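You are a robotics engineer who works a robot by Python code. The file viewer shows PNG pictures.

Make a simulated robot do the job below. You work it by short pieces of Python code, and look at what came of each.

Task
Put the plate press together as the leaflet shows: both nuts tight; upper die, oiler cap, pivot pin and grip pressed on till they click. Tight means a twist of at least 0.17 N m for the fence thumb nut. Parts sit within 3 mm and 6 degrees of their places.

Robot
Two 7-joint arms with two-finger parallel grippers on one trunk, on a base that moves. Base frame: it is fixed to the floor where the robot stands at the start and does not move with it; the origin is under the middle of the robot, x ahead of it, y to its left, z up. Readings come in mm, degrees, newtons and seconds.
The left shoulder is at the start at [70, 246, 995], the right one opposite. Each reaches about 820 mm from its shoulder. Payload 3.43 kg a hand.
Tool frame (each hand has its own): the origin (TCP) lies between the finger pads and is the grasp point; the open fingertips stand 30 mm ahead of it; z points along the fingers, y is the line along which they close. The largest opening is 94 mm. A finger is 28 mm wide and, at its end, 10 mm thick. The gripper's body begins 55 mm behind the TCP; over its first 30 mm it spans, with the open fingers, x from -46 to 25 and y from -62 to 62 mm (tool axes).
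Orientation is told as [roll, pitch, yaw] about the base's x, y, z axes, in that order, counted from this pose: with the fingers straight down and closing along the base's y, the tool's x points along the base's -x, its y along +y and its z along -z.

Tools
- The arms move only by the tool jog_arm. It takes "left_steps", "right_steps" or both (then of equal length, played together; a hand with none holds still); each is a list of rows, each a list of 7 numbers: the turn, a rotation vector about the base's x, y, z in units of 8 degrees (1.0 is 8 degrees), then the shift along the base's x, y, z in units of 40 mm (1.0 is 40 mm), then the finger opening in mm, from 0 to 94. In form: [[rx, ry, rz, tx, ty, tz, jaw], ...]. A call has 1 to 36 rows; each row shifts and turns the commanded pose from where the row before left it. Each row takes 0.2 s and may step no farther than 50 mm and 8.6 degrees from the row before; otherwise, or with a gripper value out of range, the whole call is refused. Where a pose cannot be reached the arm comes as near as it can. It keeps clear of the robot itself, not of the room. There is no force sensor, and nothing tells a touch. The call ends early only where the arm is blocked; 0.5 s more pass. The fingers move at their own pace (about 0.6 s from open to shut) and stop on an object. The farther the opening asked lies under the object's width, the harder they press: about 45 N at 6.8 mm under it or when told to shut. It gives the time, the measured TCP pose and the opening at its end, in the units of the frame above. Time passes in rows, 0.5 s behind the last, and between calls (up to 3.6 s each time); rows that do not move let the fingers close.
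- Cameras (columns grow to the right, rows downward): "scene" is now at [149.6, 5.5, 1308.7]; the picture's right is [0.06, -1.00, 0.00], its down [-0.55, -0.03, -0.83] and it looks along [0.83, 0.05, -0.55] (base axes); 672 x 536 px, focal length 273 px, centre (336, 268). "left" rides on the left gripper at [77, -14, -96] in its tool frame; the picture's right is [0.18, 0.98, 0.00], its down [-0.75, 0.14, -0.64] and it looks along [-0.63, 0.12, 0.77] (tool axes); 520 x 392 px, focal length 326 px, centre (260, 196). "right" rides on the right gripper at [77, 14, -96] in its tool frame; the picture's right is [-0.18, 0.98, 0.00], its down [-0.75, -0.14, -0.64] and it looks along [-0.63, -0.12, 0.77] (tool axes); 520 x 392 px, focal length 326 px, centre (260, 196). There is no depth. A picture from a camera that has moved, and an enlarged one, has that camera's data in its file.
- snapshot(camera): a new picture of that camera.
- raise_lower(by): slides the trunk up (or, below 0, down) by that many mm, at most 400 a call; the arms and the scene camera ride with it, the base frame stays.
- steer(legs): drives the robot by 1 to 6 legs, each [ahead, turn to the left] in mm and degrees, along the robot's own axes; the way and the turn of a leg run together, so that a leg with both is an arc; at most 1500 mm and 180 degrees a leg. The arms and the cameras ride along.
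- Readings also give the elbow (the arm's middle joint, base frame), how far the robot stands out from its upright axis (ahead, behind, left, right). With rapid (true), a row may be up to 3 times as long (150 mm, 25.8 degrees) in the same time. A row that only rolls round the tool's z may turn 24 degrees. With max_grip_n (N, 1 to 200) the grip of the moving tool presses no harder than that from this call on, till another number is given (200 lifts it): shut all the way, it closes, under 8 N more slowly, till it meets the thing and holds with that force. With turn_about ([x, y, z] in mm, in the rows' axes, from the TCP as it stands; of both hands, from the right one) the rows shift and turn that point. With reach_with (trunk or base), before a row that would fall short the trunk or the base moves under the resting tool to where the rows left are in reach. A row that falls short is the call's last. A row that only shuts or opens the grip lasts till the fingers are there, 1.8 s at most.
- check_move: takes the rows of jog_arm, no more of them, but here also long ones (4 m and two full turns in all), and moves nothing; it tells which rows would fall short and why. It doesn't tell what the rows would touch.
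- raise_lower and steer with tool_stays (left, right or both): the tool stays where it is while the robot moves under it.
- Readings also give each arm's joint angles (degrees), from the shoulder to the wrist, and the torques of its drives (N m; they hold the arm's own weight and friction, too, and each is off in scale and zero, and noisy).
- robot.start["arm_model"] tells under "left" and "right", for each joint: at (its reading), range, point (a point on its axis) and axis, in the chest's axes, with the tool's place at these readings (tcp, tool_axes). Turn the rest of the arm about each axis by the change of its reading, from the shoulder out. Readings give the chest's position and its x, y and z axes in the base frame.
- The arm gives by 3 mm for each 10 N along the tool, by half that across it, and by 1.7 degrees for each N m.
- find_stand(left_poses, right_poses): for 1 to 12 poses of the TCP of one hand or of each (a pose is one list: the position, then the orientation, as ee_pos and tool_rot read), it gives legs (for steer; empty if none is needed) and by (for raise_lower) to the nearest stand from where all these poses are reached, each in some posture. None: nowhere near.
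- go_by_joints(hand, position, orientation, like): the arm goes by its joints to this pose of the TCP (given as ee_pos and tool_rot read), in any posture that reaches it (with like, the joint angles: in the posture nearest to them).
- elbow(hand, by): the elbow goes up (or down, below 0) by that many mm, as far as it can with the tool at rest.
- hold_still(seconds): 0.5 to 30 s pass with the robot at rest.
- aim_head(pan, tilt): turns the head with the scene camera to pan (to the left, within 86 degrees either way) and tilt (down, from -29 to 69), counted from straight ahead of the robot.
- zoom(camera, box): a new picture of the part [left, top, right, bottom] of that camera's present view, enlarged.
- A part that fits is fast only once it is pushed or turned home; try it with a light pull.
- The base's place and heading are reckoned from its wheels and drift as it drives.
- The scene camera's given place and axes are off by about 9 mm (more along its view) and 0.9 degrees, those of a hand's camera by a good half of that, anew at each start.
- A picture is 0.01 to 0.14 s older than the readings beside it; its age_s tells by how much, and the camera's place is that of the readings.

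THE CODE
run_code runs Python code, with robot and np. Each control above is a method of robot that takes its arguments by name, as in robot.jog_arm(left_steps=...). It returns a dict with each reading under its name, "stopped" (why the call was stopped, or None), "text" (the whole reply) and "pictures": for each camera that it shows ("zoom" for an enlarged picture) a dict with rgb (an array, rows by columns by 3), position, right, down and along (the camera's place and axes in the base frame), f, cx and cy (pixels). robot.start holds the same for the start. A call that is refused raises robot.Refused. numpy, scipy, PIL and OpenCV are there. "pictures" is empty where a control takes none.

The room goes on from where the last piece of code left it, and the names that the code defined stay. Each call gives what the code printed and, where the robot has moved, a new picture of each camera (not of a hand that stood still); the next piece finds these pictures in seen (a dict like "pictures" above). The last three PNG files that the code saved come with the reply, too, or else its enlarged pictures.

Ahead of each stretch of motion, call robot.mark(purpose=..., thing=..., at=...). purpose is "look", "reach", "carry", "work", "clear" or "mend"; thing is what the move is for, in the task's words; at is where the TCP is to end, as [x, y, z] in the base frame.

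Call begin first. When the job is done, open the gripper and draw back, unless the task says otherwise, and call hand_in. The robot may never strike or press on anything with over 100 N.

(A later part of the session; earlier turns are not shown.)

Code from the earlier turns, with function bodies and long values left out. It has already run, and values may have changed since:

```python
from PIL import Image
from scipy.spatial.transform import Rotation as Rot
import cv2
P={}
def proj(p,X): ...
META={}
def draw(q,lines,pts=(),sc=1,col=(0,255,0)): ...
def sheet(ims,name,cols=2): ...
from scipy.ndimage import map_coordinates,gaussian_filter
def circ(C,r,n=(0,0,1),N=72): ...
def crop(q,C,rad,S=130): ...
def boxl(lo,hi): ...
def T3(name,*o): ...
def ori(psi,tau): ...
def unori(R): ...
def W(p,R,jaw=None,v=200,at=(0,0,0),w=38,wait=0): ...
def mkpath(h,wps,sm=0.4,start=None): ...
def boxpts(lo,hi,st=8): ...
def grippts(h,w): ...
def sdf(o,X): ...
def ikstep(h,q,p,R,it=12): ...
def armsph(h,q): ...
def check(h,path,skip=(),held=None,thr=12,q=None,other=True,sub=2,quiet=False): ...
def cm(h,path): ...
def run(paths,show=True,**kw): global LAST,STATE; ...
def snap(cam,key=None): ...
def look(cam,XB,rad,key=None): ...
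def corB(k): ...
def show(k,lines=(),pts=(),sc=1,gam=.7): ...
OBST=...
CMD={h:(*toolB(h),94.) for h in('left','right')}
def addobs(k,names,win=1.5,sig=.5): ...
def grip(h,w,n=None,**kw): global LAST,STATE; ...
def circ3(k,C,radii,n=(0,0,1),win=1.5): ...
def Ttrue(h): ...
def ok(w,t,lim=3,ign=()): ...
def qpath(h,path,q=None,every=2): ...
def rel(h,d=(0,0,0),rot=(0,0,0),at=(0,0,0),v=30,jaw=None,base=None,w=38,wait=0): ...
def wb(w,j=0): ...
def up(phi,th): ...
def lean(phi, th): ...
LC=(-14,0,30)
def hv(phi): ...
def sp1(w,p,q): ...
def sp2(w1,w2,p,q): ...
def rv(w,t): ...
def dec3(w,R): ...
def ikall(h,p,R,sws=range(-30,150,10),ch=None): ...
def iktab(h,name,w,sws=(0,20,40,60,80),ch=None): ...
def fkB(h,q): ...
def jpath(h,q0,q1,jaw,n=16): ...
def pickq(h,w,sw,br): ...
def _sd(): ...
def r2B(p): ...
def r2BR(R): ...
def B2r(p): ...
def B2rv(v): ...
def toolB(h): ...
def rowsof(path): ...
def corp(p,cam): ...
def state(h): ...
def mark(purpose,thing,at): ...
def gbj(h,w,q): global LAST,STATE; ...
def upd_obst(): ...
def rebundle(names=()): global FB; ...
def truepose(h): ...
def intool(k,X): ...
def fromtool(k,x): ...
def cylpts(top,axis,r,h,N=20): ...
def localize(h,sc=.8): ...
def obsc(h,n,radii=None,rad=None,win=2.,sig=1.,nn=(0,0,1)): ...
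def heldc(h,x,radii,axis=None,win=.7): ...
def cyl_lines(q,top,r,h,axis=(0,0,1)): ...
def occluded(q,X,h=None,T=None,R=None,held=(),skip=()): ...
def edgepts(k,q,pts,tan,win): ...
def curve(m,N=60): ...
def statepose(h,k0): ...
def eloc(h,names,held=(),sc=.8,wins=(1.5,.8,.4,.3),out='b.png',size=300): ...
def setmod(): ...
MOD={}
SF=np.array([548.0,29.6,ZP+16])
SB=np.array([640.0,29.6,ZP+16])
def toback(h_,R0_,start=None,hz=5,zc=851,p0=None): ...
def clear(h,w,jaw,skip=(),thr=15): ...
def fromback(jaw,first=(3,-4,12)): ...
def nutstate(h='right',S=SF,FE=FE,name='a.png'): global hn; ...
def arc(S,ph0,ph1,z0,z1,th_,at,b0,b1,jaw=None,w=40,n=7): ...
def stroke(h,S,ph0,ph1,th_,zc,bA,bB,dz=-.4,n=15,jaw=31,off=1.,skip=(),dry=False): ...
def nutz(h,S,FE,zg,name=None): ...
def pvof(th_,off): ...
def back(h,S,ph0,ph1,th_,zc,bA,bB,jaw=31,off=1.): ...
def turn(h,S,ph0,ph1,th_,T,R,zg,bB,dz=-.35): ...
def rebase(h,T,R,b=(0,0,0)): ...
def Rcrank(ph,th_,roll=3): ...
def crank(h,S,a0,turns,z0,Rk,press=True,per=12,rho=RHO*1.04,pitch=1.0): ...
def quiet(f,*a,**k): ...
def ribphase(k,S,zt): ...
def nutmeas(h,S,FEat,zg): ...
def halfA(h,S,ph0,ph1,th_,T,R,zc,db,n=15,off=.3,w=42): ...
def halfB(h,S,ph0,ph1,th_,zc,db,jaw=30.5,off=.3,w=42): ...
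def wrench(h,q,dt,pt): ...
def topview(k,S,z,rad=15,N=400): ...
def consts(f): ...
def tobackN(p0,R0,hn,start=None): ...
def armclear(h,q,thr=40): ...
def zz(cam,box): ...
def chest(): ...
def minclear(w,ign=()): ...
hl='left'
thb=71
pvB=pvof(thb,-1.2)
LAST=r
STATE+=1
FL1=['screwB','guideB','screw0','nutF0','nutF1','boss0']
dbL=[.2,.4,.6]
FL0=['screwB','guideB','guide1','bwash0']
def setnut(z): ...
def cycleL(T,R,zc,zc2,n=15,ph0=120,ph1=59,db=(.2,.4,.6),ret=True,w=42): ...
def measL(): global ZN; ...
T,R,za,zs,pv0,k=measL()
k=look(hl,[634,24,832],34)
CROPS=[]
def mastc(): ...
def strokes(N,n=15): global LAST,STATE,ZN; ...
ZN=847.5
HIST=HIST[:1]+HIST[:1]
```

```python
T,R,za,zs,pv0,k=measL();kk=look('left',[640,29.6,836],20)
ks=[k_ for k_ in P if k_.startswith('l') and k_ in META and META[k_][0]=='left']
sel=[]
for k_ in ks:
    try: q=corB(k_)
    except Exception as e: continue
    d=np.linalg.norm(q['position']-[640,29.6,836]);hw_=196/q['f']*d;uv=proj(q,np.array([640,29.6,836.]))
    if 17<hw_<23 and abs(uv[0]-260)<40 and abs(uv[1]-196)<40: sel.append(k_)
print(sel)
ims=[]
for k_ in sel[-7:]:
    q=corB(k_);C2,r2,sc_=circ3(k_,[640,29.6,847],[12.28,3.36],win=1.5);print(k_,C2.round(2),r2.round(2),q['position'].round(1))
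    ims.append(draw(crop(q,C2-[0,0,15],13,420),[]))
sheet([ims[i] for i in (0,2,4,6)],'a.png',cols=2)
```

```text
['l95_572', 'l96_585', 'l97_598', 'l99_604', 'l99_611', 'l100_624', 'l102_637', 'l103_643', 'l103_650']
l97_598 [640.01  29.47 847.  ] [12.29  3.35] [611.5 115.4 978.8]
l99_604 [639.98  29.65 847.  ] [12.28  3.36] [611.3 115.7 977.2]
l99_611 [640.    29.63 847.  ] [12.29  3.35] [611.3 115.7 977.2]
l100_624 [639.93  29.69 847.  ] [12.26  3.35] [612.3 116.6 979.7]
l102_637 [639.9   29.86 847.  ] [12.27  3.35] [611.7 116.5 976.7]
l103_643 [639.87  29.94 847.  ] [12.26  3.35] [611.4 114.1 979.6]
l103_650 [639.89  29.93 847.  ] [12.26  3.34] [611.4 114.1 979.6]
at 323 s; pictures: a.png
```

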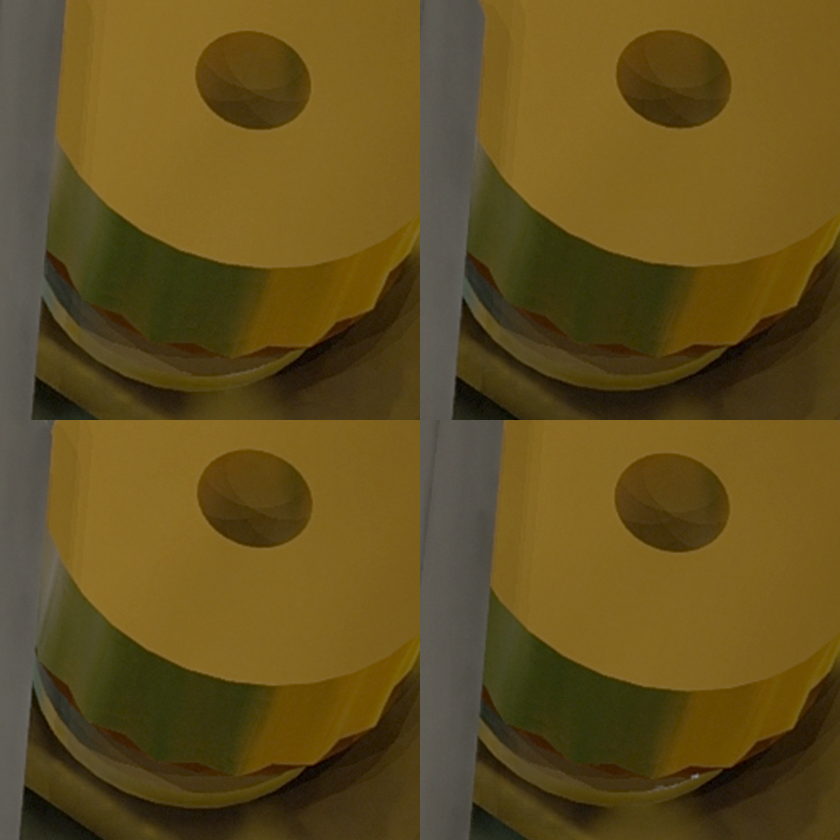

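```python
def gapfit(k_):
    q=corB(k_);C2,r2,sc_=circ3(k_,[640,29.6,847],[12.28,3.36],win=1.5)
    # unwrap: profile along vertical lines on the r=10.05 cylinder facing the camera
    a0=np.arctan2(*(q['position'][:2]-C2[:2])[::-1]);an=a0+np.radians(np.linspace(-35,25,31));zs_=np.arange(-26,-14,.05)
    pts=np.stack([C2[0]+10.05*np.cos(an)[:,None]+0*zs_,C2[1]+10.05*np.sin(an)[:,None]+0*zs_,C2[2]+0*an[:,None]+zs_],-1);uv=proj(q,pts.reshape(-1,3)).reshape(len(an),len(zs_),2)
    g=P[k_]['rgb'].astype(np.float32);im=cv2.remap(g,uv[...,0].astype(np.float32),uv[...,1].astype(np.float32),cv2.INTER_LINEAR);return zs_,im
rows=[]
for k_ in ['l94_559']+sel:
    try:
        zs_,im=gapfit(k_);pr=im.mean((0,2));d=np.convolve(np.gradient(pr),np.ones(5)/5,'same');i=np.argmax(d[10:160])+10;print(k_,'washer foot %.2f'%zs_[i]);rows.append(np.repeat(np.clip(im*3,0,255).astype(np.uint8),2,0))
    except Exception as e: print(k_,e)
Image.fromarray(np.vstack(rows)).resize((960,len(rows)*62)).save('a.png')
```

```text
l94_559 washer foot -21.00
l95_572 washer foot -21.05
l96_585 washer foot -20.80
l97_598 washer foot -20.75
l99_604 washer foot -19.90
l99_611 washer foot -20.55
l100_624 washer foot -20.35
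l102_637 washer foot -20.25
l103_643 washer foot -20.20
l103_650 washer foot -20.15
at 323 s; pictures: a.png
```

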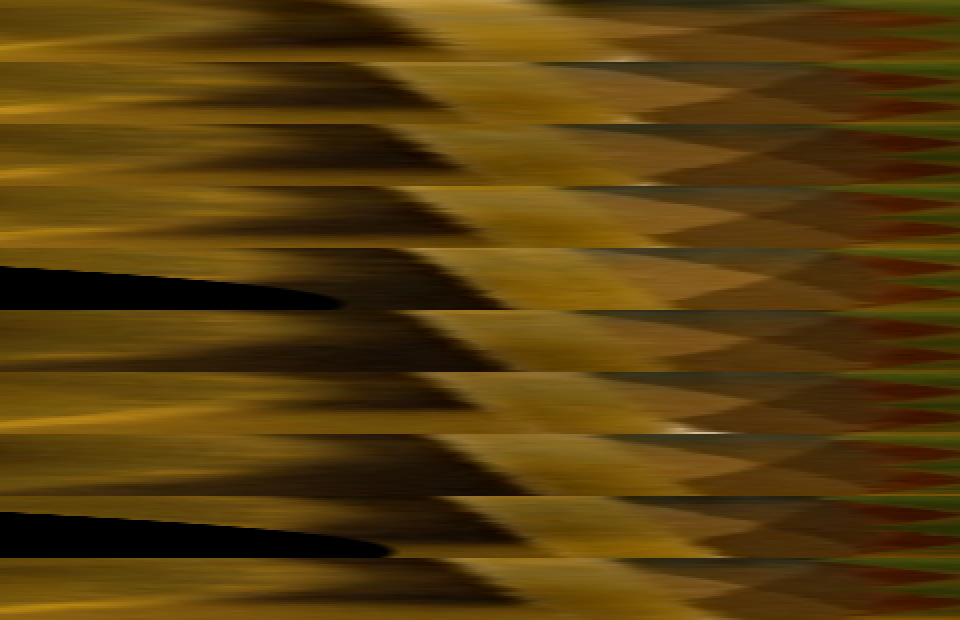

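```python
def foot():
    k_=look('left',[640,29.6,836],20);zs_,im=gapfit(k_);pr=im.mean((0,2));d=np.convolve(np.gradient(pr),np.ones(5)/5,'same');i0=int((FOOT-.9+26)/.05);i=np.argmax(d[i0:i0+36])+i0;return zs_[i],k_,im
FOOT=-20.15;STRIP=[];NS=8
def strokes(N,n=15):
    global ZN,LAST,STATE,FOOT,NS
    for i in range(N):
        if mastc()<13:
            r=robot.elbow(hand='left',by=34.);LAST=r;STATE+=1
        ZN=847.7-(FOOT+21.4);T,R,za,zs,pv0,k=measL();f,k_,im=foot();FOOT=.5*FOOT+.5*f;STRIP.append(np.repeat(np.clip(im*3,0,255).astype(np.uint8),2,0));CROPS.append(draw(crop(corB(k_),np.array([640,29.6,834]),17,260),[]))
        print(NS,'t',LAST['time'],'foot %.2f z %.2f %.2f est %.2f'%(f,za,zs,ZN),'pivot',(T+R@pvB).round(1),'elbow',r2B(LAST['left_elbow']).round(),end=' ')
        zc=max(840.5,ZN-6);r=cycleL(T,R,zc,max(840.7,ZN-6.2),n=n)
        if r is None or r['stopped']: print('stop');return False
        NS+=1;FOOT+=.16;print('mast',r['mc'],r['rows'])
    return True
strokes(8)
Image.fromarray(np.vstack(STRIP)).resize((960,len(STRIP)*40)).save('a.png');sheet(CROPS[-8:],'b.png',cols=4)
```

```text
8 t 322.9 foot -20.15 z 846.18 846.58 est 846.45 pivot [639.6  28.  842.3] elbow [ 410.  356. 1198.] mast 17.3 25
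9 t 329.8 foot -19.90 z 847.22 846.60 est 846.29 pivot [639.   30.3 840.3] elbow [ 395.  319. 1207.] mast 30.8 25
10 t 336.1 foot -19.75 z 846.84 846.88 est 846.09 pivot [639.9  30.9 840.2] elbow [ 411.  352. 1194.] mast 18.9 25
11 t 342.5 foot -19.55 z 845.84 846.16 est 845.91 pivot [639.7  27.9 839.7] elbow [ 420.  371. 1186.] mast 12.5 25
12 t 350.0 foot -19.50 z 845.69 845.96 est 845.72 pivot [639.9  28.6 841.4] elbow [ 390.  318. 1208.] mast 31.3 25
13 t 356.1 foot -19.30 z 845.56 845.82 est 845.60 pivot [640.1  30.7 840.1] elbow [ 408.  352. 1197.] mast 19.4 25
14 t 362.3 foot -19.15 z 845.43 845.79 est 845.44 pivot [639.9  28.6 840.8] elbow [ 415.  369. 1186.] mast 14.1 25
15 t 369.1 foot -18.90 z 846.05 844.32 est 845.28 pivot [640.2  30.  840.8] elbow [ 404.  345. 1199.] mast 20.9 23
at 375 s; pictures: scene, a.png, b.png
```

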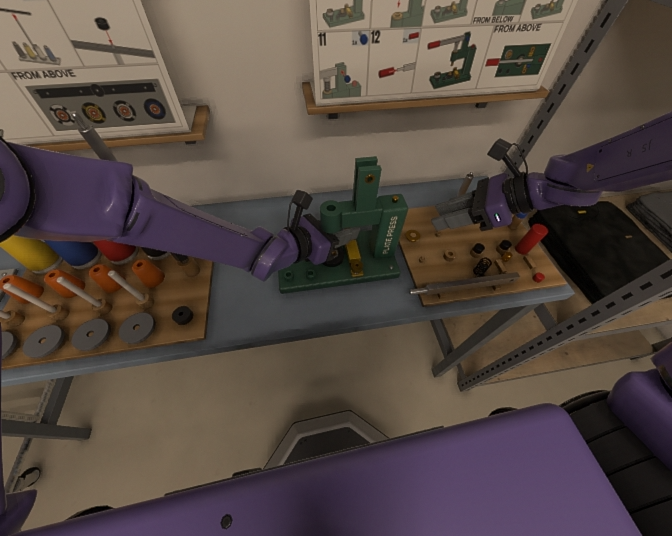

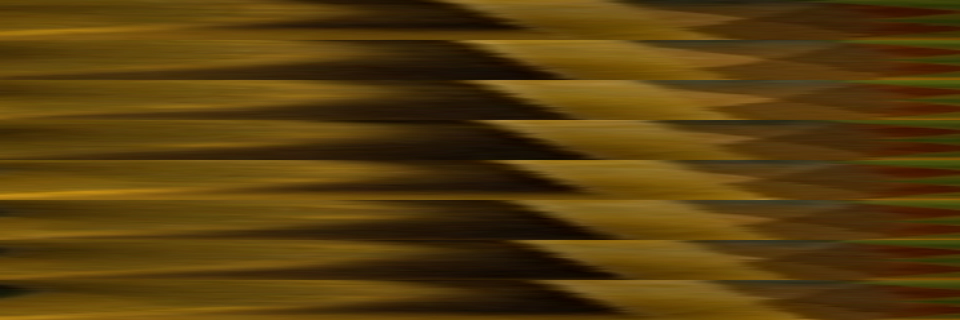

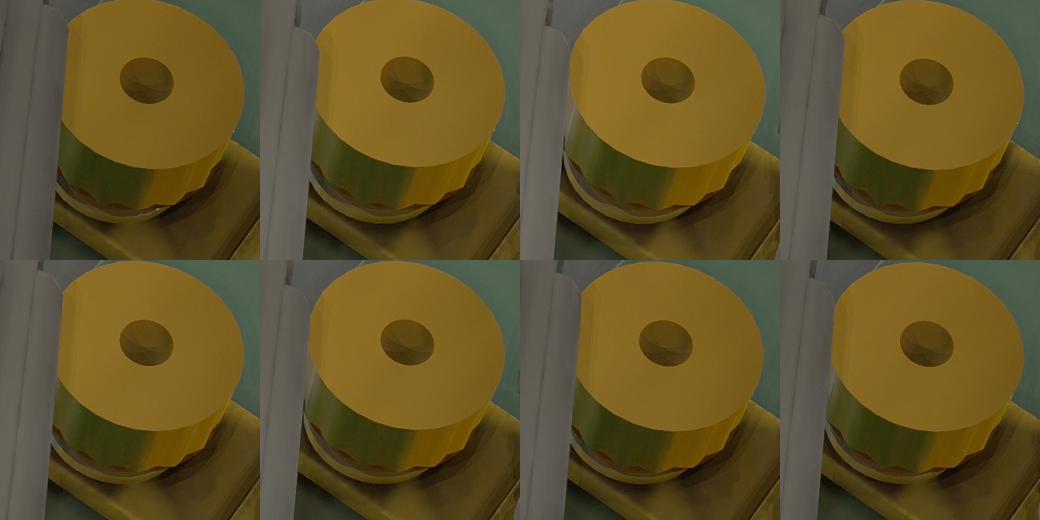

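```python
def strokes(N,n=15,gain=.55):
    global ZN,LAST,STATE,FOOT,NS
    for i in range(N):
        if mastc()<13:
            r=robot.elbow(hand='left',by=34.);LAST=r;STATE+=1
        ZN=847.7-(FOOT+21.4);T,R,za,zs,pv0,k=measL();f,k_,im=foot();FOOT=.5*FOOT+.5*f;STRIP.append(np.repeat(np.clip(im*3,0,255).astype(np.uint8),2,0));CROPS.append(draw(crop(corB(k_),np.array([640,29.6,834]),17,260),[]))
        print(NS,'t',LAST['time'],'foot %.2f z %.2f %.2f est %.2f'%(f,za,zs,ZN),'pivot',(T+R@pvB).round(1),'elbow',r2B(LAST['left_elbow']).round(),end=' ')
        Tu=CMD['left'][0]+gain*(T-CMD['left'][0]);r=cycleL(Tu,R,840.5,840.5,n=n)
        if r is None or r['stopped']: print('stop');return False
        NS+=1;FOOT+=.16;print('mast',r['mc'],r['rows'])
    return True
strokes(8)
Image.fromarray(np.vstack(STRIP[-9:])).resize((960,9*40)).save('a.png');sheet(CROPS[-8:],'b.png',cols=4)
```

```text
16 t 375.1 foot -18.70 z 845.24 845.39 est 845.08 pivot [641.   29.4 841.5] elbow [ 413.  362. 1191.] mast 15.8 23
17 t 382.0 foot -18.55 z 845.26 845.35 est 844.88 pivot [640.2  30.6 840.4] elbow [ 396.  327. 1203.] mast 27.6 23
18 t 387.8 foot -18.45 z 844.98 845.28 est 844.71 pivot [639.   30.2 839.2] elbow [ 411.  355. 1194.] mast 18.0 23
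19 t 394.6 foot -18.40 z 844.87 845.02 est 844.57 pivot [639.2  28.8 841.5] elbow [ 394.  315. 1207.] mast 31.9 23
20 t 400.2 foot -18.10 z 846.54 845.98 est 844.47 pivot [639.8  30.  840.5] elbow [ 408.  346. 1203.] mast 20.7 23
21 t 406.0 foot -18.00 z 844.66 844.59 est 844.28 pivot [640.2  28.7 840.8] elbow [ 413.  364. 1193.] mast 15.4 23
22 t 412.9 foot -17.85 z 844.58 844.66 est 844.13 pivot [640.3  30.8 841.7] elbow [ 396.  329. 1202.] mast 27.1 25
23 t 419.2 foot -17.75 z 846.09 844.98 est 843.98 pivot [639.8  28.8 840.2] elbow [ 406.  346. 1195.] mast 20.7 23
at 425 s; pictures: scene, a.png, b.png
```

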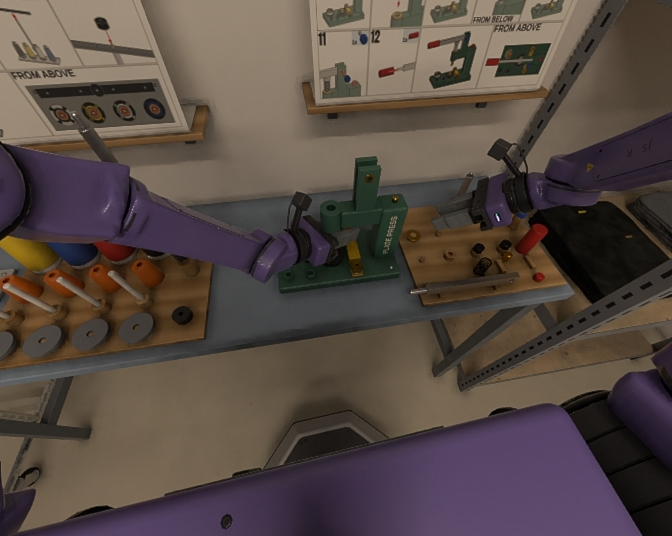

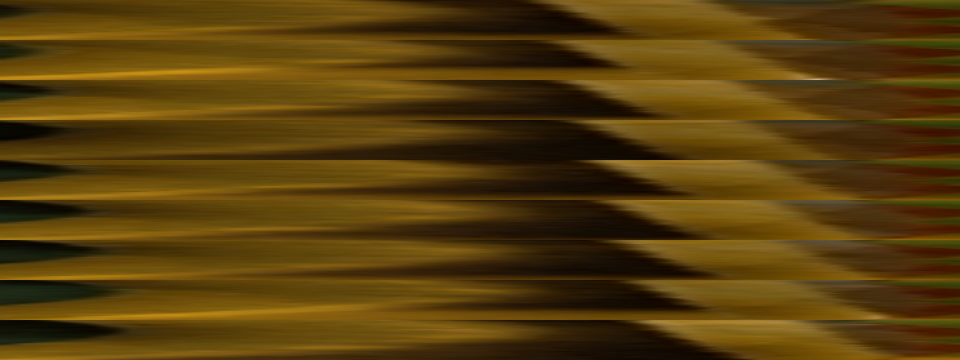

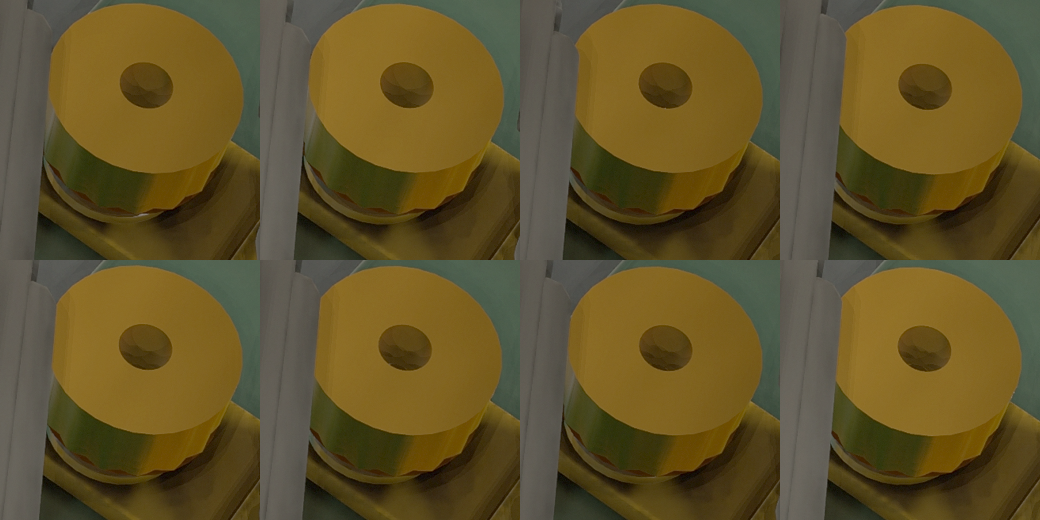

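```python
TQ=[];ENDS=[]
def phase(k_,N):
    q=corB(k_);C2,r2,sc_=circ3(k_,[640,29.6,ZN],[12.28,3.36],win=1.5);o=q['position'];az=np.arctan2(o[1]-C2[1],o[0]-C2[0]);th=az+np.radians(np.arange(-45,45,.5));im=P[k_]['rgb'].astype(float);prof=0
    zs_=np.arange(-13.5,-9.5,.1);X=np.stack([C2[0]+12.2*np.cos(th)[:,None]+0*zs_,C2[1]+12.2*np.sin(th)[:,None]+0*zs_,C2[2]+0*th[:,None]+zs_],-1);uv=proj(q,X.reshape(-1,3)).reshape(len(th),len(zs_),2).astype(np.float32)
    st=cv2.remap(P[k_]['rgb'],uv[...,0],uv[...,1],cv2.INTER_LINEAR).astype(float);pr=(st[...,1]/(st[...,0]+1)).mean(1);pr-=gaussian_filter(pr,25)
    return [(n_,round(abs((pr*np.exp(1j*n_*th)).sum()),2),round(float(np.degrees(np.angle((pr*np.exp(1j*n_*th)).sum()))/n_),1)) for n_ in N]
def firm(n=40,ph1=59):
    global ZN,LAST,STATE,FOOT,NS
    if mastc()<13:
        r=robot.elbow(hand='left',by=34.);LAST=r;STATE+=1
    ZN=847.7-(FOOT+21.4)+.3;T,R,za,zs,pv0,k=measL();f,k_,im=foot();FOOT=.4*FOOT+.6*f;CROPS.append(draw(crop(corB(k_),np.array([640,29.6,834]),17,260),[]))
    print(NS,'t',LAST['time'],'foot %.2f z %.2f %.2f'%(f,za,zs),'pivot',(T+R@pvB).round(1),phase(k_,(12,18)))
    Tu=CMD['left'][0]+.7*(T-CMD['left'][0]);r=cycleL(Tu,R,840.3,840.4,n=n,ph1=ph1,ret=False);NS+=1
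    TQ.append(np.array(LAST['left_joint torques']));print('   end',TQ[-1],LAST['left_grip_width'],r['stopped'])
    k_=look('left',[640,29.6,836],20);ENDS.append(draw(crop(corB(k_),np.array([640,29.6,836]),17,260),[]))
def backL(ph1=59):
    global FOOT
    halfB('left',SB,120,ph1,thb,840.4,dbL,jaw=30.5,off=-1.2,w=42);FOOT+=.12
for k_ in sel[:3]: print(phase(k_,(12,14,16,18,20)))
firm();backL();firm()
sheet(CROPS[-2:]+ENDS[-2:],'b.png',cols=4)
```

```text
[(12, np.float64(2.77), -10.2), (14, np.float64(5.38), 3.7), (16, np.float64(7.51), -7.5), (18, np.float64(6.82), 4.2), (20, np.float64(3.27), -4.6)]
[(12, np.float64(2.39), -10.7), (14, np.float64(5.19), 3.2), (16, np.float64(7.49), -7.6), (18, np.float64(6.74), 4.4), (20, np.float64(2.93), -4.0)]
[(12, np.float64(3.62), -9.1), (14, np.float64(5.28), 3.8), (16, np.float64(7.48), -7.9), (18, np.float64(6.85), 3.9), (20, np.float64(2.69), -4.6)]
24 t 424.9 foot -17.60 z 845.86 845.33 pivot [639.   30.7 840.4] [(12, np.float64(0.42), 8.5), (18, np.float64(6.72), 5.7)]
   end [20.07 -1.46  3.97 -6.59  1.    0.56 -0.28] 21.2 None
25 t 431.5 foot -17.35 z 844.37 844.59 pivot [640.2  29.6 838.9] [(12, np.float64(1.44), 8.2), (18, np.float64(6.4), 3.9)]
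   end [21.77 -0.32  4.37 -7.56  1.4   0.48 -0.3 ] 21.0 None
at 435 s; pictures: scene, left, b.png
```

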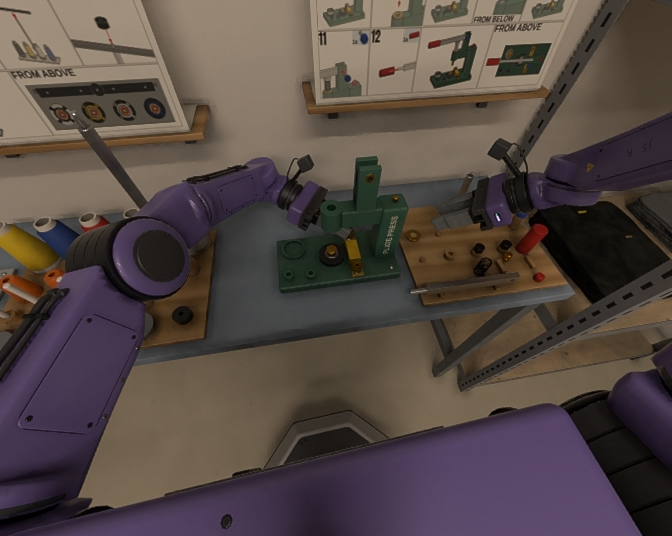

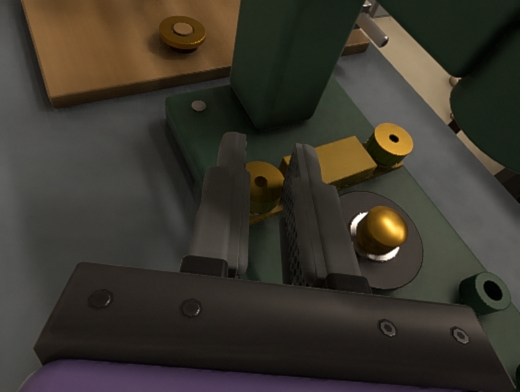

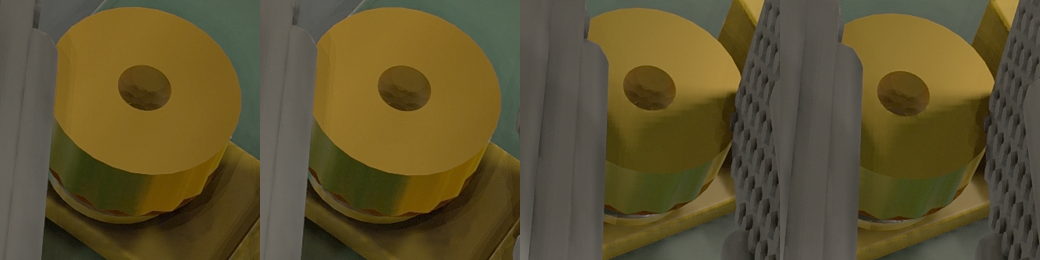

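```python
backL();firm()
sheet(CROPS[-3:]+ENDS[-3:],'b.png',cols=3)
```

```text
26 t 437.1 foot -17.15 z 844.07 844.38 pivot [639.1  29.1 840.9] [(12, np.float64(3.85), 13.4), (18, np.float64(4.33), 4.7)]
   end [21.14 -0.49  4.1  -7.89  1.35  0.82 -0.22] 21.4 None
at 440 s; pictures: scene, b.png
```

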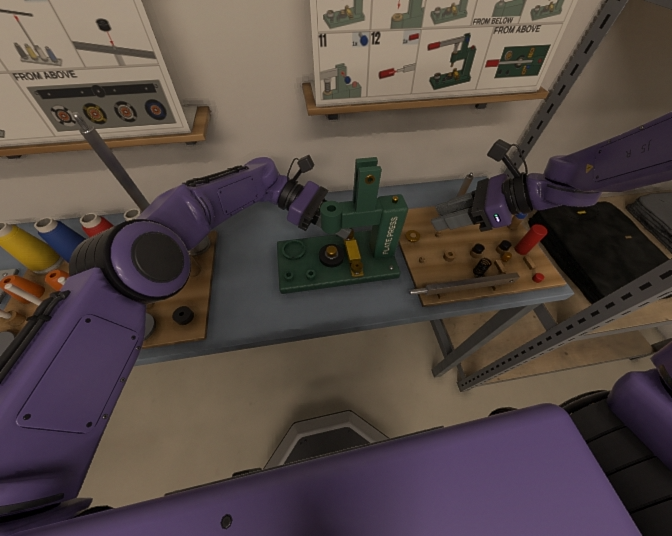

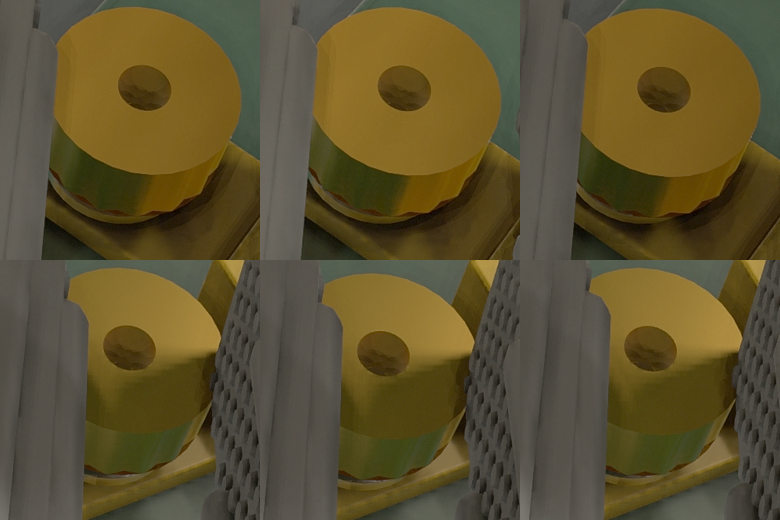

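```python
backL();firm()
sheet(CROPS[-3:]+ENDS[-3:],'b.png',cols=3)
```

```text
27 t 443.9 foot -17.00 z 843.97 844.03 pivot [641.1  29.8 841.5] [(12, np.float64(1.52), -14.6), (18, np.float64(5.47), 2.4)]
   end [20.79 -1.46  3.86 -6.16  1.12  0.77 -0.28] 21.2 None
at 447 s; pictures: scene, b.png
```

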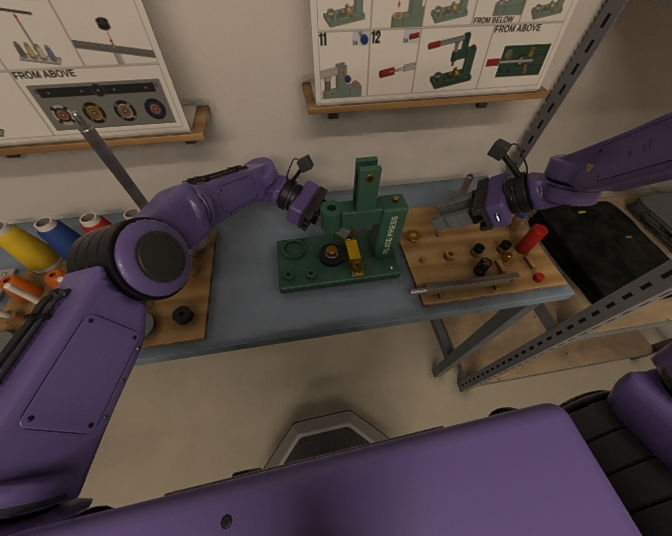

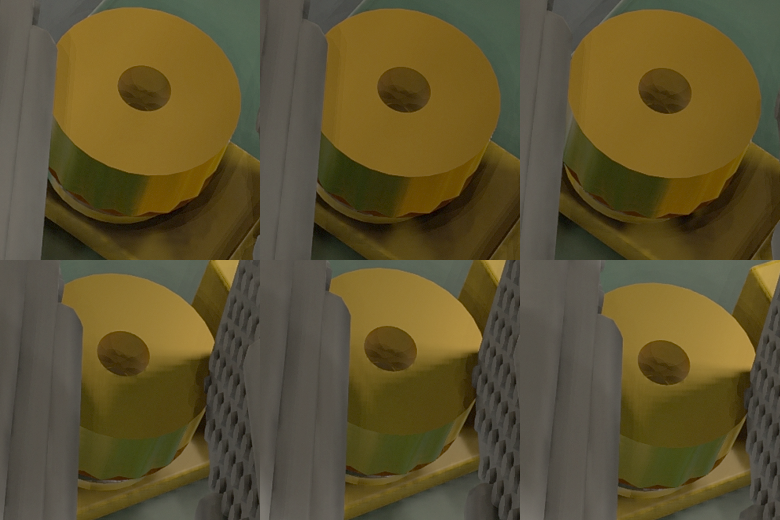

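```python
def bothz():
    T,R=quiet(eloc,hl,['screwB','guideB','boss0','sock20','sock21'],out=None);out=[]
    for S_ in (SF,SB):
        k=look(hl,np.r_[S_[:2],840],20);q=corB(k);C2,r2,sc_=circ3(k,np.r_[S_[:2],843.7],[12.28,3.36],win=1.2);o=q['position'];d=C2-o;s=((S_[:2]-o[:2])@d[:2])/(d[:2]@d[:2]);out.append((o+s*d).round(2))
    print(out,'pivot',(T+R@pvB).round(1))
bothz()
tqL=np.array(LAST['left_joint torques']);qL=np.array(LAST['left_joint angles'])
grip(hl,30.5);tqF=np.array(LAST['left_joint torques']);print(tqL,tqF,wrench(hl,qL,tqL-tqF,np.r_[SB[:2],842]))
backL()
f,k_,im=foot();T,R,za,zs,pv0,k=measL();f,k_,im=foot();print(f,za,zs,phase(k_,(18,)),(T+R@pvB).round(1))
```

```text
[array([547.91,  29.82, 843.89]), array([639.74,  29.84, 845.02])] pivot [640.5  31.2 840.6]
t 447.9 None
left cmd [651.4  48.6 862.4] [239. -71.   0.] err cam [ 2.7 -2.7  0.9] ee [ 1.1 -2.1 -0.4] [-0.1  0.2  0.6] grip 30.0 q [98, -12, 24, 36, 79, -104, 97] elbow [ 454.  324. 1044.]
[20.79 -1.46  3.86 -6.16  1.12  0.77 -0.28] [20.88  1.14  2.93 -6.36  0.72  0.25 -0.13] (array([ 1.44, -6.04, -1.26, -0.29]), array([0.66, 0.73, 0.68, 0.08]))
-16.84999999999987 843.9375601065695 844.0678086599398 [(18, np.float64(5.03), 4.6)] [638.9  29.6 840.3]
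at 450 s; pictures: scene, left, 1525_zoom.png, 1526_zoom.png, 1528_zoom.png
```

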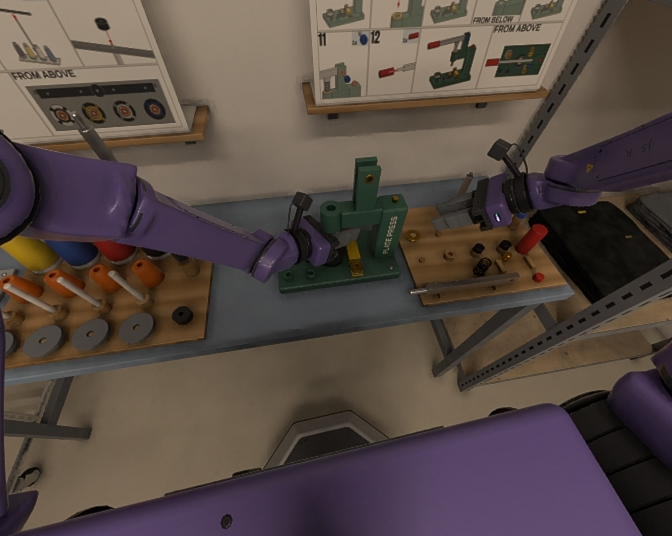

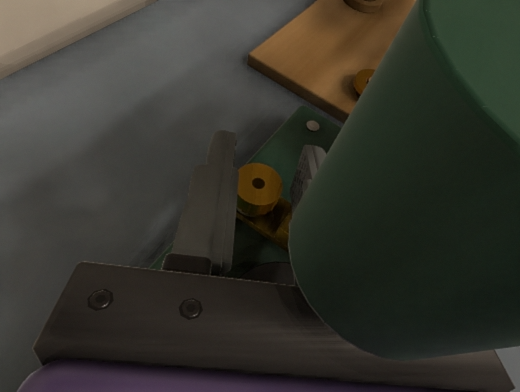

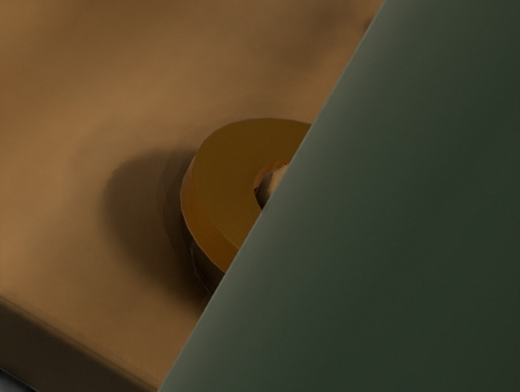

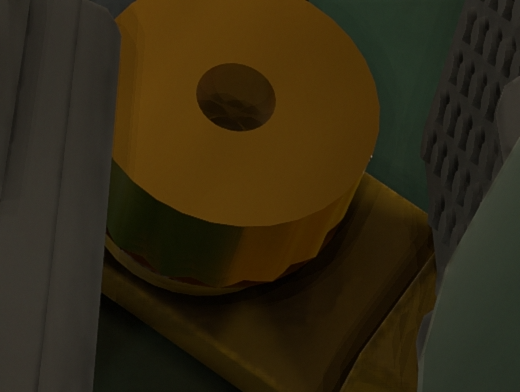

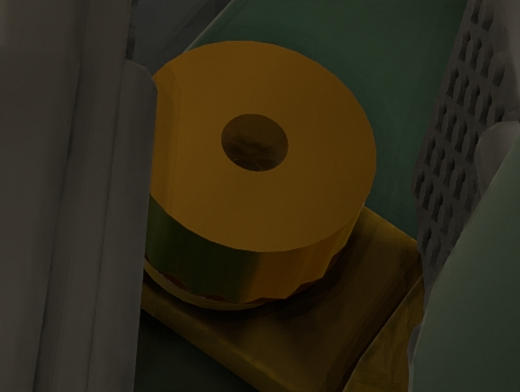

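```python
FOOT=-16.85
def firm2():
    firm(45)
    tqL=np.array(LAST['left_joint torques']);qL=np.array(LAST['left_joint angles'])
    k_=snap('left');ENDS.append(draw(crop(corB(k_),np.array([640,29.6,836]),40,260),[]))
    grip(hl,30.5);tqF=np.array(LAST['left_joint torques']);print(tqL,tqF,wrench(hl,qL,tqL-tqF,np.r_[SB[:2],842]))
    backL()
    T,R,za,zs,pv0,k=measL();f,k_,im=foot();print(f,za,zs,phase(k_,(18,)),(T+R@pvB).round(1));return k_
k_=firm2();sheet([draw(crop(corB(k_),np.array([640,29.6,834]),17,400),[])]+ENDS[-2:],'b.png',cols=3)
```

```text
28 t 450.5 foot -16.90 z 843.94 844.03 pivot [638.8  29.7 840.3] [(12, np.float64(2.8), 13.4), (18, np.float64(4.73), 4.4)]
   end [20.   -1.58  4.32 -6.57  1.01  0.15 -0.23] 21.1 None
t 453.7 None
left cmd [651.   49.3 862.5] [239. -71.   0.] err cam [ 1.1 -1.2  0.3] ee [ 1.1 -1.1  0.4] [-0.2  0.1  0.7] grip 30.1 q [98, -11, 28, 38, 74, -103, 96] elbow [ 458.  330. 1047.]
[20.   -1.58  4.32 -6.57  1.01  0.15 -0.23] [20.72  1.26  3.31 -6.05  0.71  0.26 -0.1 ] (array([-0.56, -3.93,  0.24, -0.38]), array([0.65, 0.73, 0.67, 0.08]))
-16.74999999999987 843.5720142112414 843.884414566789 [(18, np.float64(6.47), 2.7)] [640.8  29.6 841.1]
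at 456 s; pictures: scene, b.png
```

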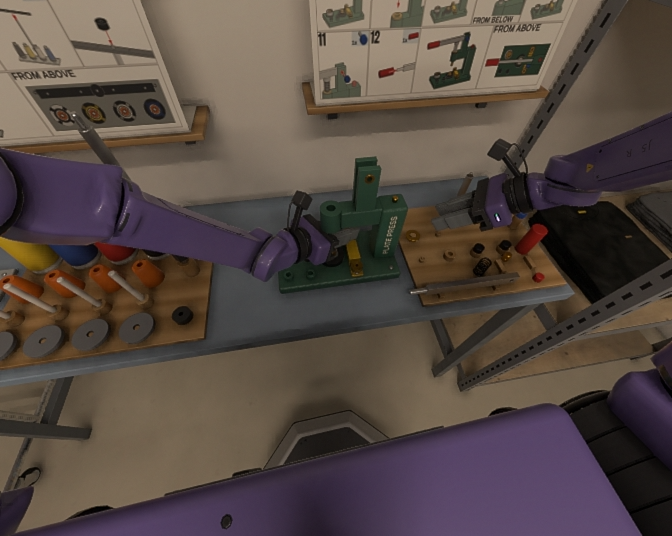

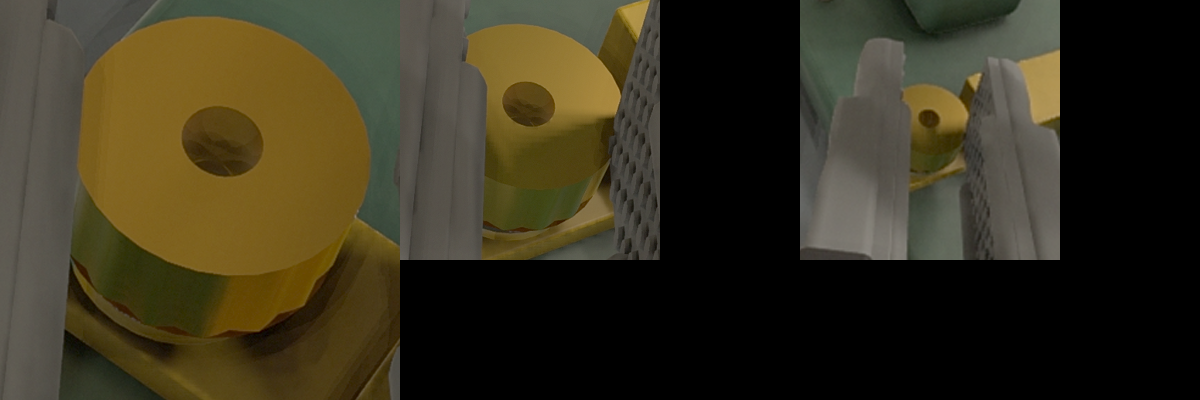

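```python
def foot2(n=3):
    out=[]
    k_=look('left',[640,29.6,836],20);zs_,im=gapfit(k_);g=im.mean(2);sl=np.round(np.linspace(-.55,.55,31)/.05).astype(int)
    pr=np.mean([np.roll(g[i],-sl[i]) for i in range(31)],0);d=gaussian_filter(np.gradient(pr),2);i0=int((FOOT-.9+26)/.05);i=np.argmax(d[i0:i0+36])+i0;return zs_[i],k_,im
FOOT=-16.75;log=[]
def firmcycle():
    global LAST,STATE,FOOT,NS,ZN
    if mastc()<13:
        r=robot.elbow(hand='left',by=34.);LAST=r;STATE+=1
    ZN=847.5-(FOOT+21.4)/1.3;T,R,za,zs,pv0,k=measL()
    Tu=CMD['left'][0]+.6*(T-CMD['left'][0]);r=cycleL(Tu,R,840.2,840.3,n=45);NS+=1
    T,R,za,zs,pv0,k=measL();f,k_,im=foot();f2=foot2()[0];FOOT=f;STRIP.append(np.repeat(np.clip(im*3,0,255).astype(np.uint8),2,0));CROPS.append(draw(crop(corB(k_),np.array([640,29.6,834]),17,330),[]))
    print(NS,'t',LAST['time'],'foot %.2f %.2f z %.2f %.2f'%(f,f2,za,zs),'pivot',(T+R@pvB).round(1),phase(k_,(16,18)),r['stopped']);return f
print(foot2()[0])
for i in range(3):
    f0=FOOT;f=firmcycle()
Image.fromarray(np.vstack(STRIP[-3:])).resize((960,3*60)).save('a.png');sheet(CROPS[-3:],'b.png',cols=3)
```

```text
-16.449999999999864
30 t 463.1 foot -16.55 -16.25 z 846.23 844.30 pivot [640.   29.5 840.8] [(16, np.float64(4.28), -7.6), (18, np.float64(6.63), 3.6)] None
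31 t 468.3 foot -16.40 -16.15 z 844.67 844.45 pivot [639.5  30.  840.2] [(16, np.float64(3.33), -8.7), (18, np.float64(5.94), 3.1)] None
32 t 474.7 foot -16.35 -16.10 z 843.29 843.63 pivot [640.3  29.3 840.8] [(16, np.float64(7.82), -4.0), (18, np.float64(7.08), 6.2)] None
at 475 s; pictures: scene, a.png, b.png
```

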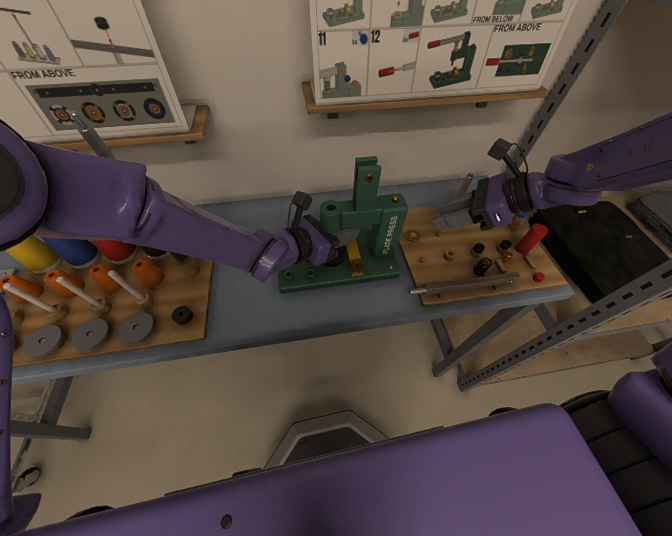

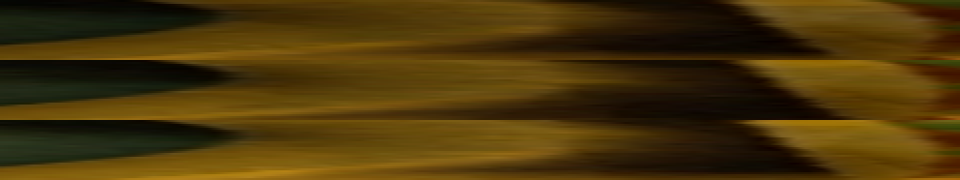

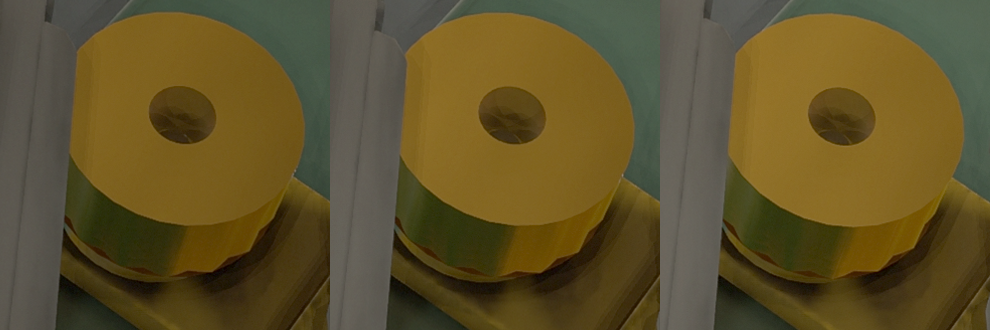

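```python
ZN=843.5;setnut(ZN)
k0_=look('left',[640,29.6,836],20);im0=draw(crop(corB(k0_),np.array([640,29.6,834]),17,400),[])
firm(45)
FL2=['screwB','guideB','nutF0','nutF1','boss0','sock20','sock21']
tqL=np.array(LAST['left_joint torques']);qL=np.array(LAST['left_joint angles']);print(LAST['left_tool_rot'])
Ta,Ra=eloc(hl,FL2,out=None);ka=look(hl,[640,29.6,836],20)
grip(hl,30.5);tqF=np.array(LAST['left_joint torques']);print(tqL,tqF,wrench(hl,qL,tqL-tqF,np.r_[SB[:2],842]),LAST['left_tool_rot'])
Tb,Rb=eloc(hl,FL2,out=None);kb=look(hl,[640,29.6,836],20);print('spring back',(Tb-Ta).round(2),np.degrees(Rot.from_matrix(Rb@Ra.T).as_rotvec()).round(2))
print(phase(ka,(16,18)),phase(kb,(16,18)));bothz()
sheet([im0]+[draw(crop(corB(k_),np.array([640,29.6,834]),17,400),[]) for k_ in (ka,kb)],'b.png',cols=3)
```

```text
32 t 474.7 foot -16.40 z 843.28 843.62 pivot [640.2  29.5 840.9] [(12, np.float64(0.93), 7.3), (18, np.float64(6.95), 6.2)]
   end [16.24 -1.15  1.24 -4.43 -0.41  0.56 -0.11] 0.0 None
[0.4, 71.1, 85.0]
left eloc true-cmd [0.15 1.02 2.6 ] [0.09 0.33 0.46] prior chi2 28.3 {'screwB': (45, 0.21), 'guideB': (2, 0.12), 'nutF0': (59, 0.03), 'nutF1': (59, 0.04), 'boss0': (33, 0.07), 'sock20': (32, 0.16), 'sock21': (44, 0.11)}
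t 478.4 None
left cmd [651.3  48.5 862.8] [239. -71.   0.] err cam [ 1.8 -0.6  1.4] ee [ 2.1 -1.4 -0.1] [0.1 0.2 0.6] grip 30.1 q [98, -12, 25, 36, 78, -105, 97] elbow [ 454.  322. 1046.]
[16.24 -1.15  1.24 -4.43 -0.41  0.56 -0.11] [20.69 -0.01  2.61 -6.19  0.74  0.24 -0.09] (array([ 0.87, -3.11, -8.72,  0.08]), array([0.65, 0.73, 0.68, 0.08])) [0.4, 71.1, 85.1]
left eloc true-cmd [ 0.65 -0.07  1.04] [0.23 0.1  0.56] prior chi2 24.4 {'screwB': (46, 0.26), 'guideB': (16, 0.15), 'nutF0': (59, 0.05), 'nutF1': (59, 0.03), 'boss0': (19, 0.11), 'sock20': (59, 0.11), 'sock21': (59, 0.05)}
spring back [ 0.5  -1.09 -1.56] [ 0.14 -0.23  0.09]
[(16, np.float64(0.19), 0.5), (18, np.float64(0.38), 5.7)] [(16, np.float64(7.71), 1.5), (18, np.float64(4.82), 7.8)]
[array([547.9 ,  29.83, 843.85]), array([639.73,  29.85, 844.37])] pivot [640.2  29.  840.8]
at 478 s; pictures: scene, left, b.png
```

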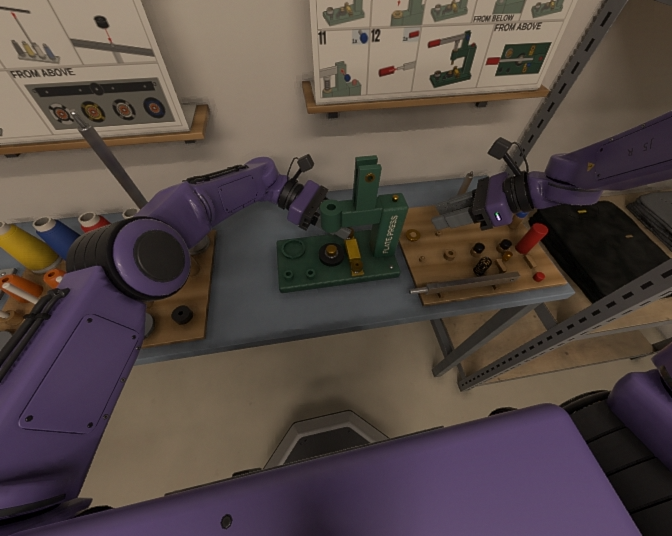

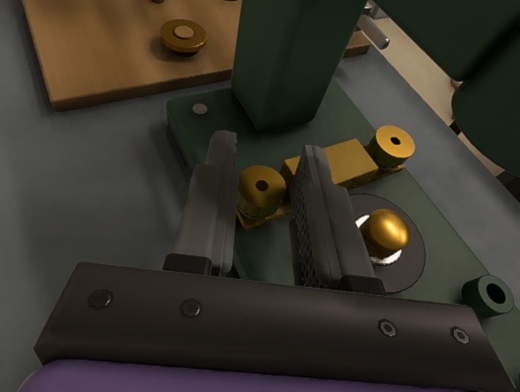

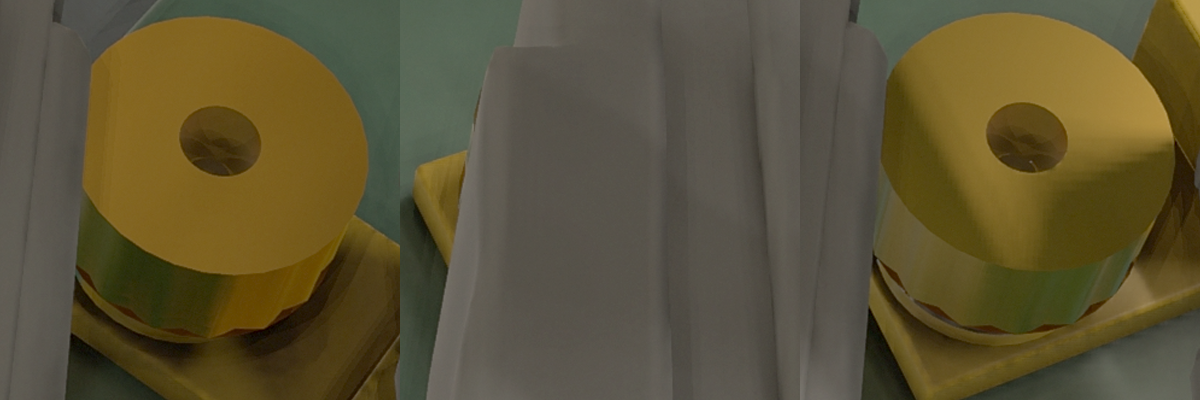

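```python
OBST['nutB']=('c',640,29.6,12.3,829,843.8)
for hh in ('left','right'):
  for th_ in (62,65,68,71,74):
    row=[]
    for ph in range(140,200,5):
        w_=W(np.r_[SB[:2],835.5],up(ph,th_),at=pvof(th_,-1));c_=clear(hh,w_,29,skip=('studB','washB','nutB','fenceP'),thr=20)
        row.append('%d:%s'%(ph,('%.0f%s-%s'%(c_[0][0],c_[0][1][0][:2],c_[0][1][1][:6])) if c_ else '-'))
    print(hh,th_,' '.join(row))
G=grippts('right',29)
for n,X in G.items(): print(n,X.min(0).round(),X.max(0).round())
```

```text
left 62 140:-1bo-guide 145:-0bo-guide 150:-0bo-guide 155:-0bo-guide 160:-0bo-guide 165:1bo-guide 170:4bo-guide 175:1bo-column 180:-4bo-column 185:-10bo-column 190:-15bo-column 195:-19bo-column
left 65 140:1ti-fenceB 145:2ti-fenceB 150:2ca-guide 155:2ca-guide 160:3ca-guide 165:4ca-guide 170:4co-nutF 175:1bo-column 180:-4bo-column 185:-10bo-column 190:-14bo-column 195:-19bo-column
left 68 140:0ti-fenceB 145:1ca-guide 150:1ca-guide 155:1ca-guide 160:3ca-guide 165:2co-nutF 170:-2co-nutF 175:-2co-nutF 180:-4bo-column 185:-10bo-column 190:-15bo-column 195:-19bo-column
left 71 140:-0ti-fenceB 145:1ti-fenceB 150:1ca-guide 155:2ti-fenceB 160:2ca-guide 165:1co-nutF 170:-2co-nutF 175:-4co-nutF 180:-4co-nutF 185:-7bo-column 190:-12bo-column 195:-17bo-column
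left 74 140:-0ti-fenceB 145:0ca-guide 150:0ti-fenceB 155:1ti-fenceB 160:1fi-fenceB 165:1co-nutF 170:-4co-nutF 175:-6co-nutF 180:-6co-nutF 185:-6co-nutF 190:-8bo-column 195:-14bo-column
right 62 140:-1bo-guide 145:-0bo-guide 150:-0bo-guide 155:-3ca-cheeks 160:-3ca-cheeks 165:-6ca-cheeks 170:-6ca-cheeks 175:-8ca-cheeks 180:-9ca-cheeks 185:-10ca-cheeks 190:-15bo-column 195:-19bo-column
right 65 140:1ti-fenceB 145:2ti-fenceB 150:2ti-fenceB 155:3ti-fenceB 160:1ca-cheeks 165:1ca-cheeks 170:-1ca-cheeks 175:-2ca-cheeks 180:-4bo-column 185:-10bo-column 190:-14bo-column 195:-19bo-column
right 68 140:0ti-fenceB 145:1ti-fenceB 150:2ti-fenceB 155:2ti-fenceB 160:3ti-fenceB 165:2co-nutF 170:-2co-nutF 175:-2co-nutF 180:-4bo-column 185:-10bo-column 190:-15bo-column 195:-19bo-column
right 71 140:-0ti-fenceB 145:1ti-fenceB 150:1ti-fenceB 155:2ti-fenceB 160:2fi-fenceB 165:1co-nutF 170:-2co-nutF 175:-4co-nutF 180:-4co-nutF 185:-7bo-column 190:-12bo-column 195:-17bo-column
right 74 140:-0ti-fenceB 145:0ti-fenceB 150:0ti-fenceB 155:1ti-fenceB 160:1fi-fenceB 165:1co-nutF 170:-4co-nutF 175:-6co-nutF 180:-6co-nutF 185:-6co-nutF 190:-8bo-column 195:-14bo-column
body [ -37.  -48. -145.] [ 37.  48. -55.]
conn [ -46.  -14. -104.] [-25.  14. -66.]
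cam [  35.   -2. -130.] [105.  33. -87.]
tip [-14. -24.  12.] [14. 24. 30.]
fing [-14. -30. -70.] [14. 30. 12.]
at 478 s; pictures: none, as the robot has not moved
```

```python
mark('work','back thumb nut',CMD[hl][0])
rebase(hl,CMD[hl][0]+.6*(Tb-CMD[hl][0]),Rb)
pv=pvof(thb,-.8)
a=mkpath(hl,arc(SB,59,88,840.2,839.6,thb,pv,[0,0,0],[0,0,0],30,w=35,n=3),sm=.3);q_,w=check(hl,a,thr=30,skip=[k for k in OBST if k!='mast'])
run({hl:a},show=False);print(LAST['left_joint torques'])
T,R=eloc(hl,FL1+['nutB0','nutB1'],out='b.png');print('pivot',T+R@pv,'corner',T+R@np.array(LC))
kn=look(hl,[640,29.6,836],20);kn2=look(hl,[626,29.6,838],22);sheet([show(kn,sc=1.2),show(kn2,sc=1.2)],'a.png')
```

```text
left 6 rows; ik err 0.2 q [120.  -5.  24.  82.  90. -63.  62.] elbow [ 436.  362. 1151.] | close: [((23.2, 3), ('fore', 'mast'))]
[18.33, 2.96, 3.79, -5.47, 0.46, -0.22, -0.09]
boss0 hidden
left eloc true-cmd [-0.2   0.01 -0.48] [ 0.07 -0.03  0.48] prior chi2 18.5 {'screwB': (59, 0.07), 'guideB': (9, 0.27), 'screw0': (34, 0.19), 'nutF0': (29, 0.07), 'nutF1': (33, 0.12), 'nutB0': (58, 0.13), 'nutB1': (47, 0.14)}
pivot [640.01  29.63 839.09] corner [639.99  28.83 839.09]
at 480 s; pictures: scene, left, b.png, a.png
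```

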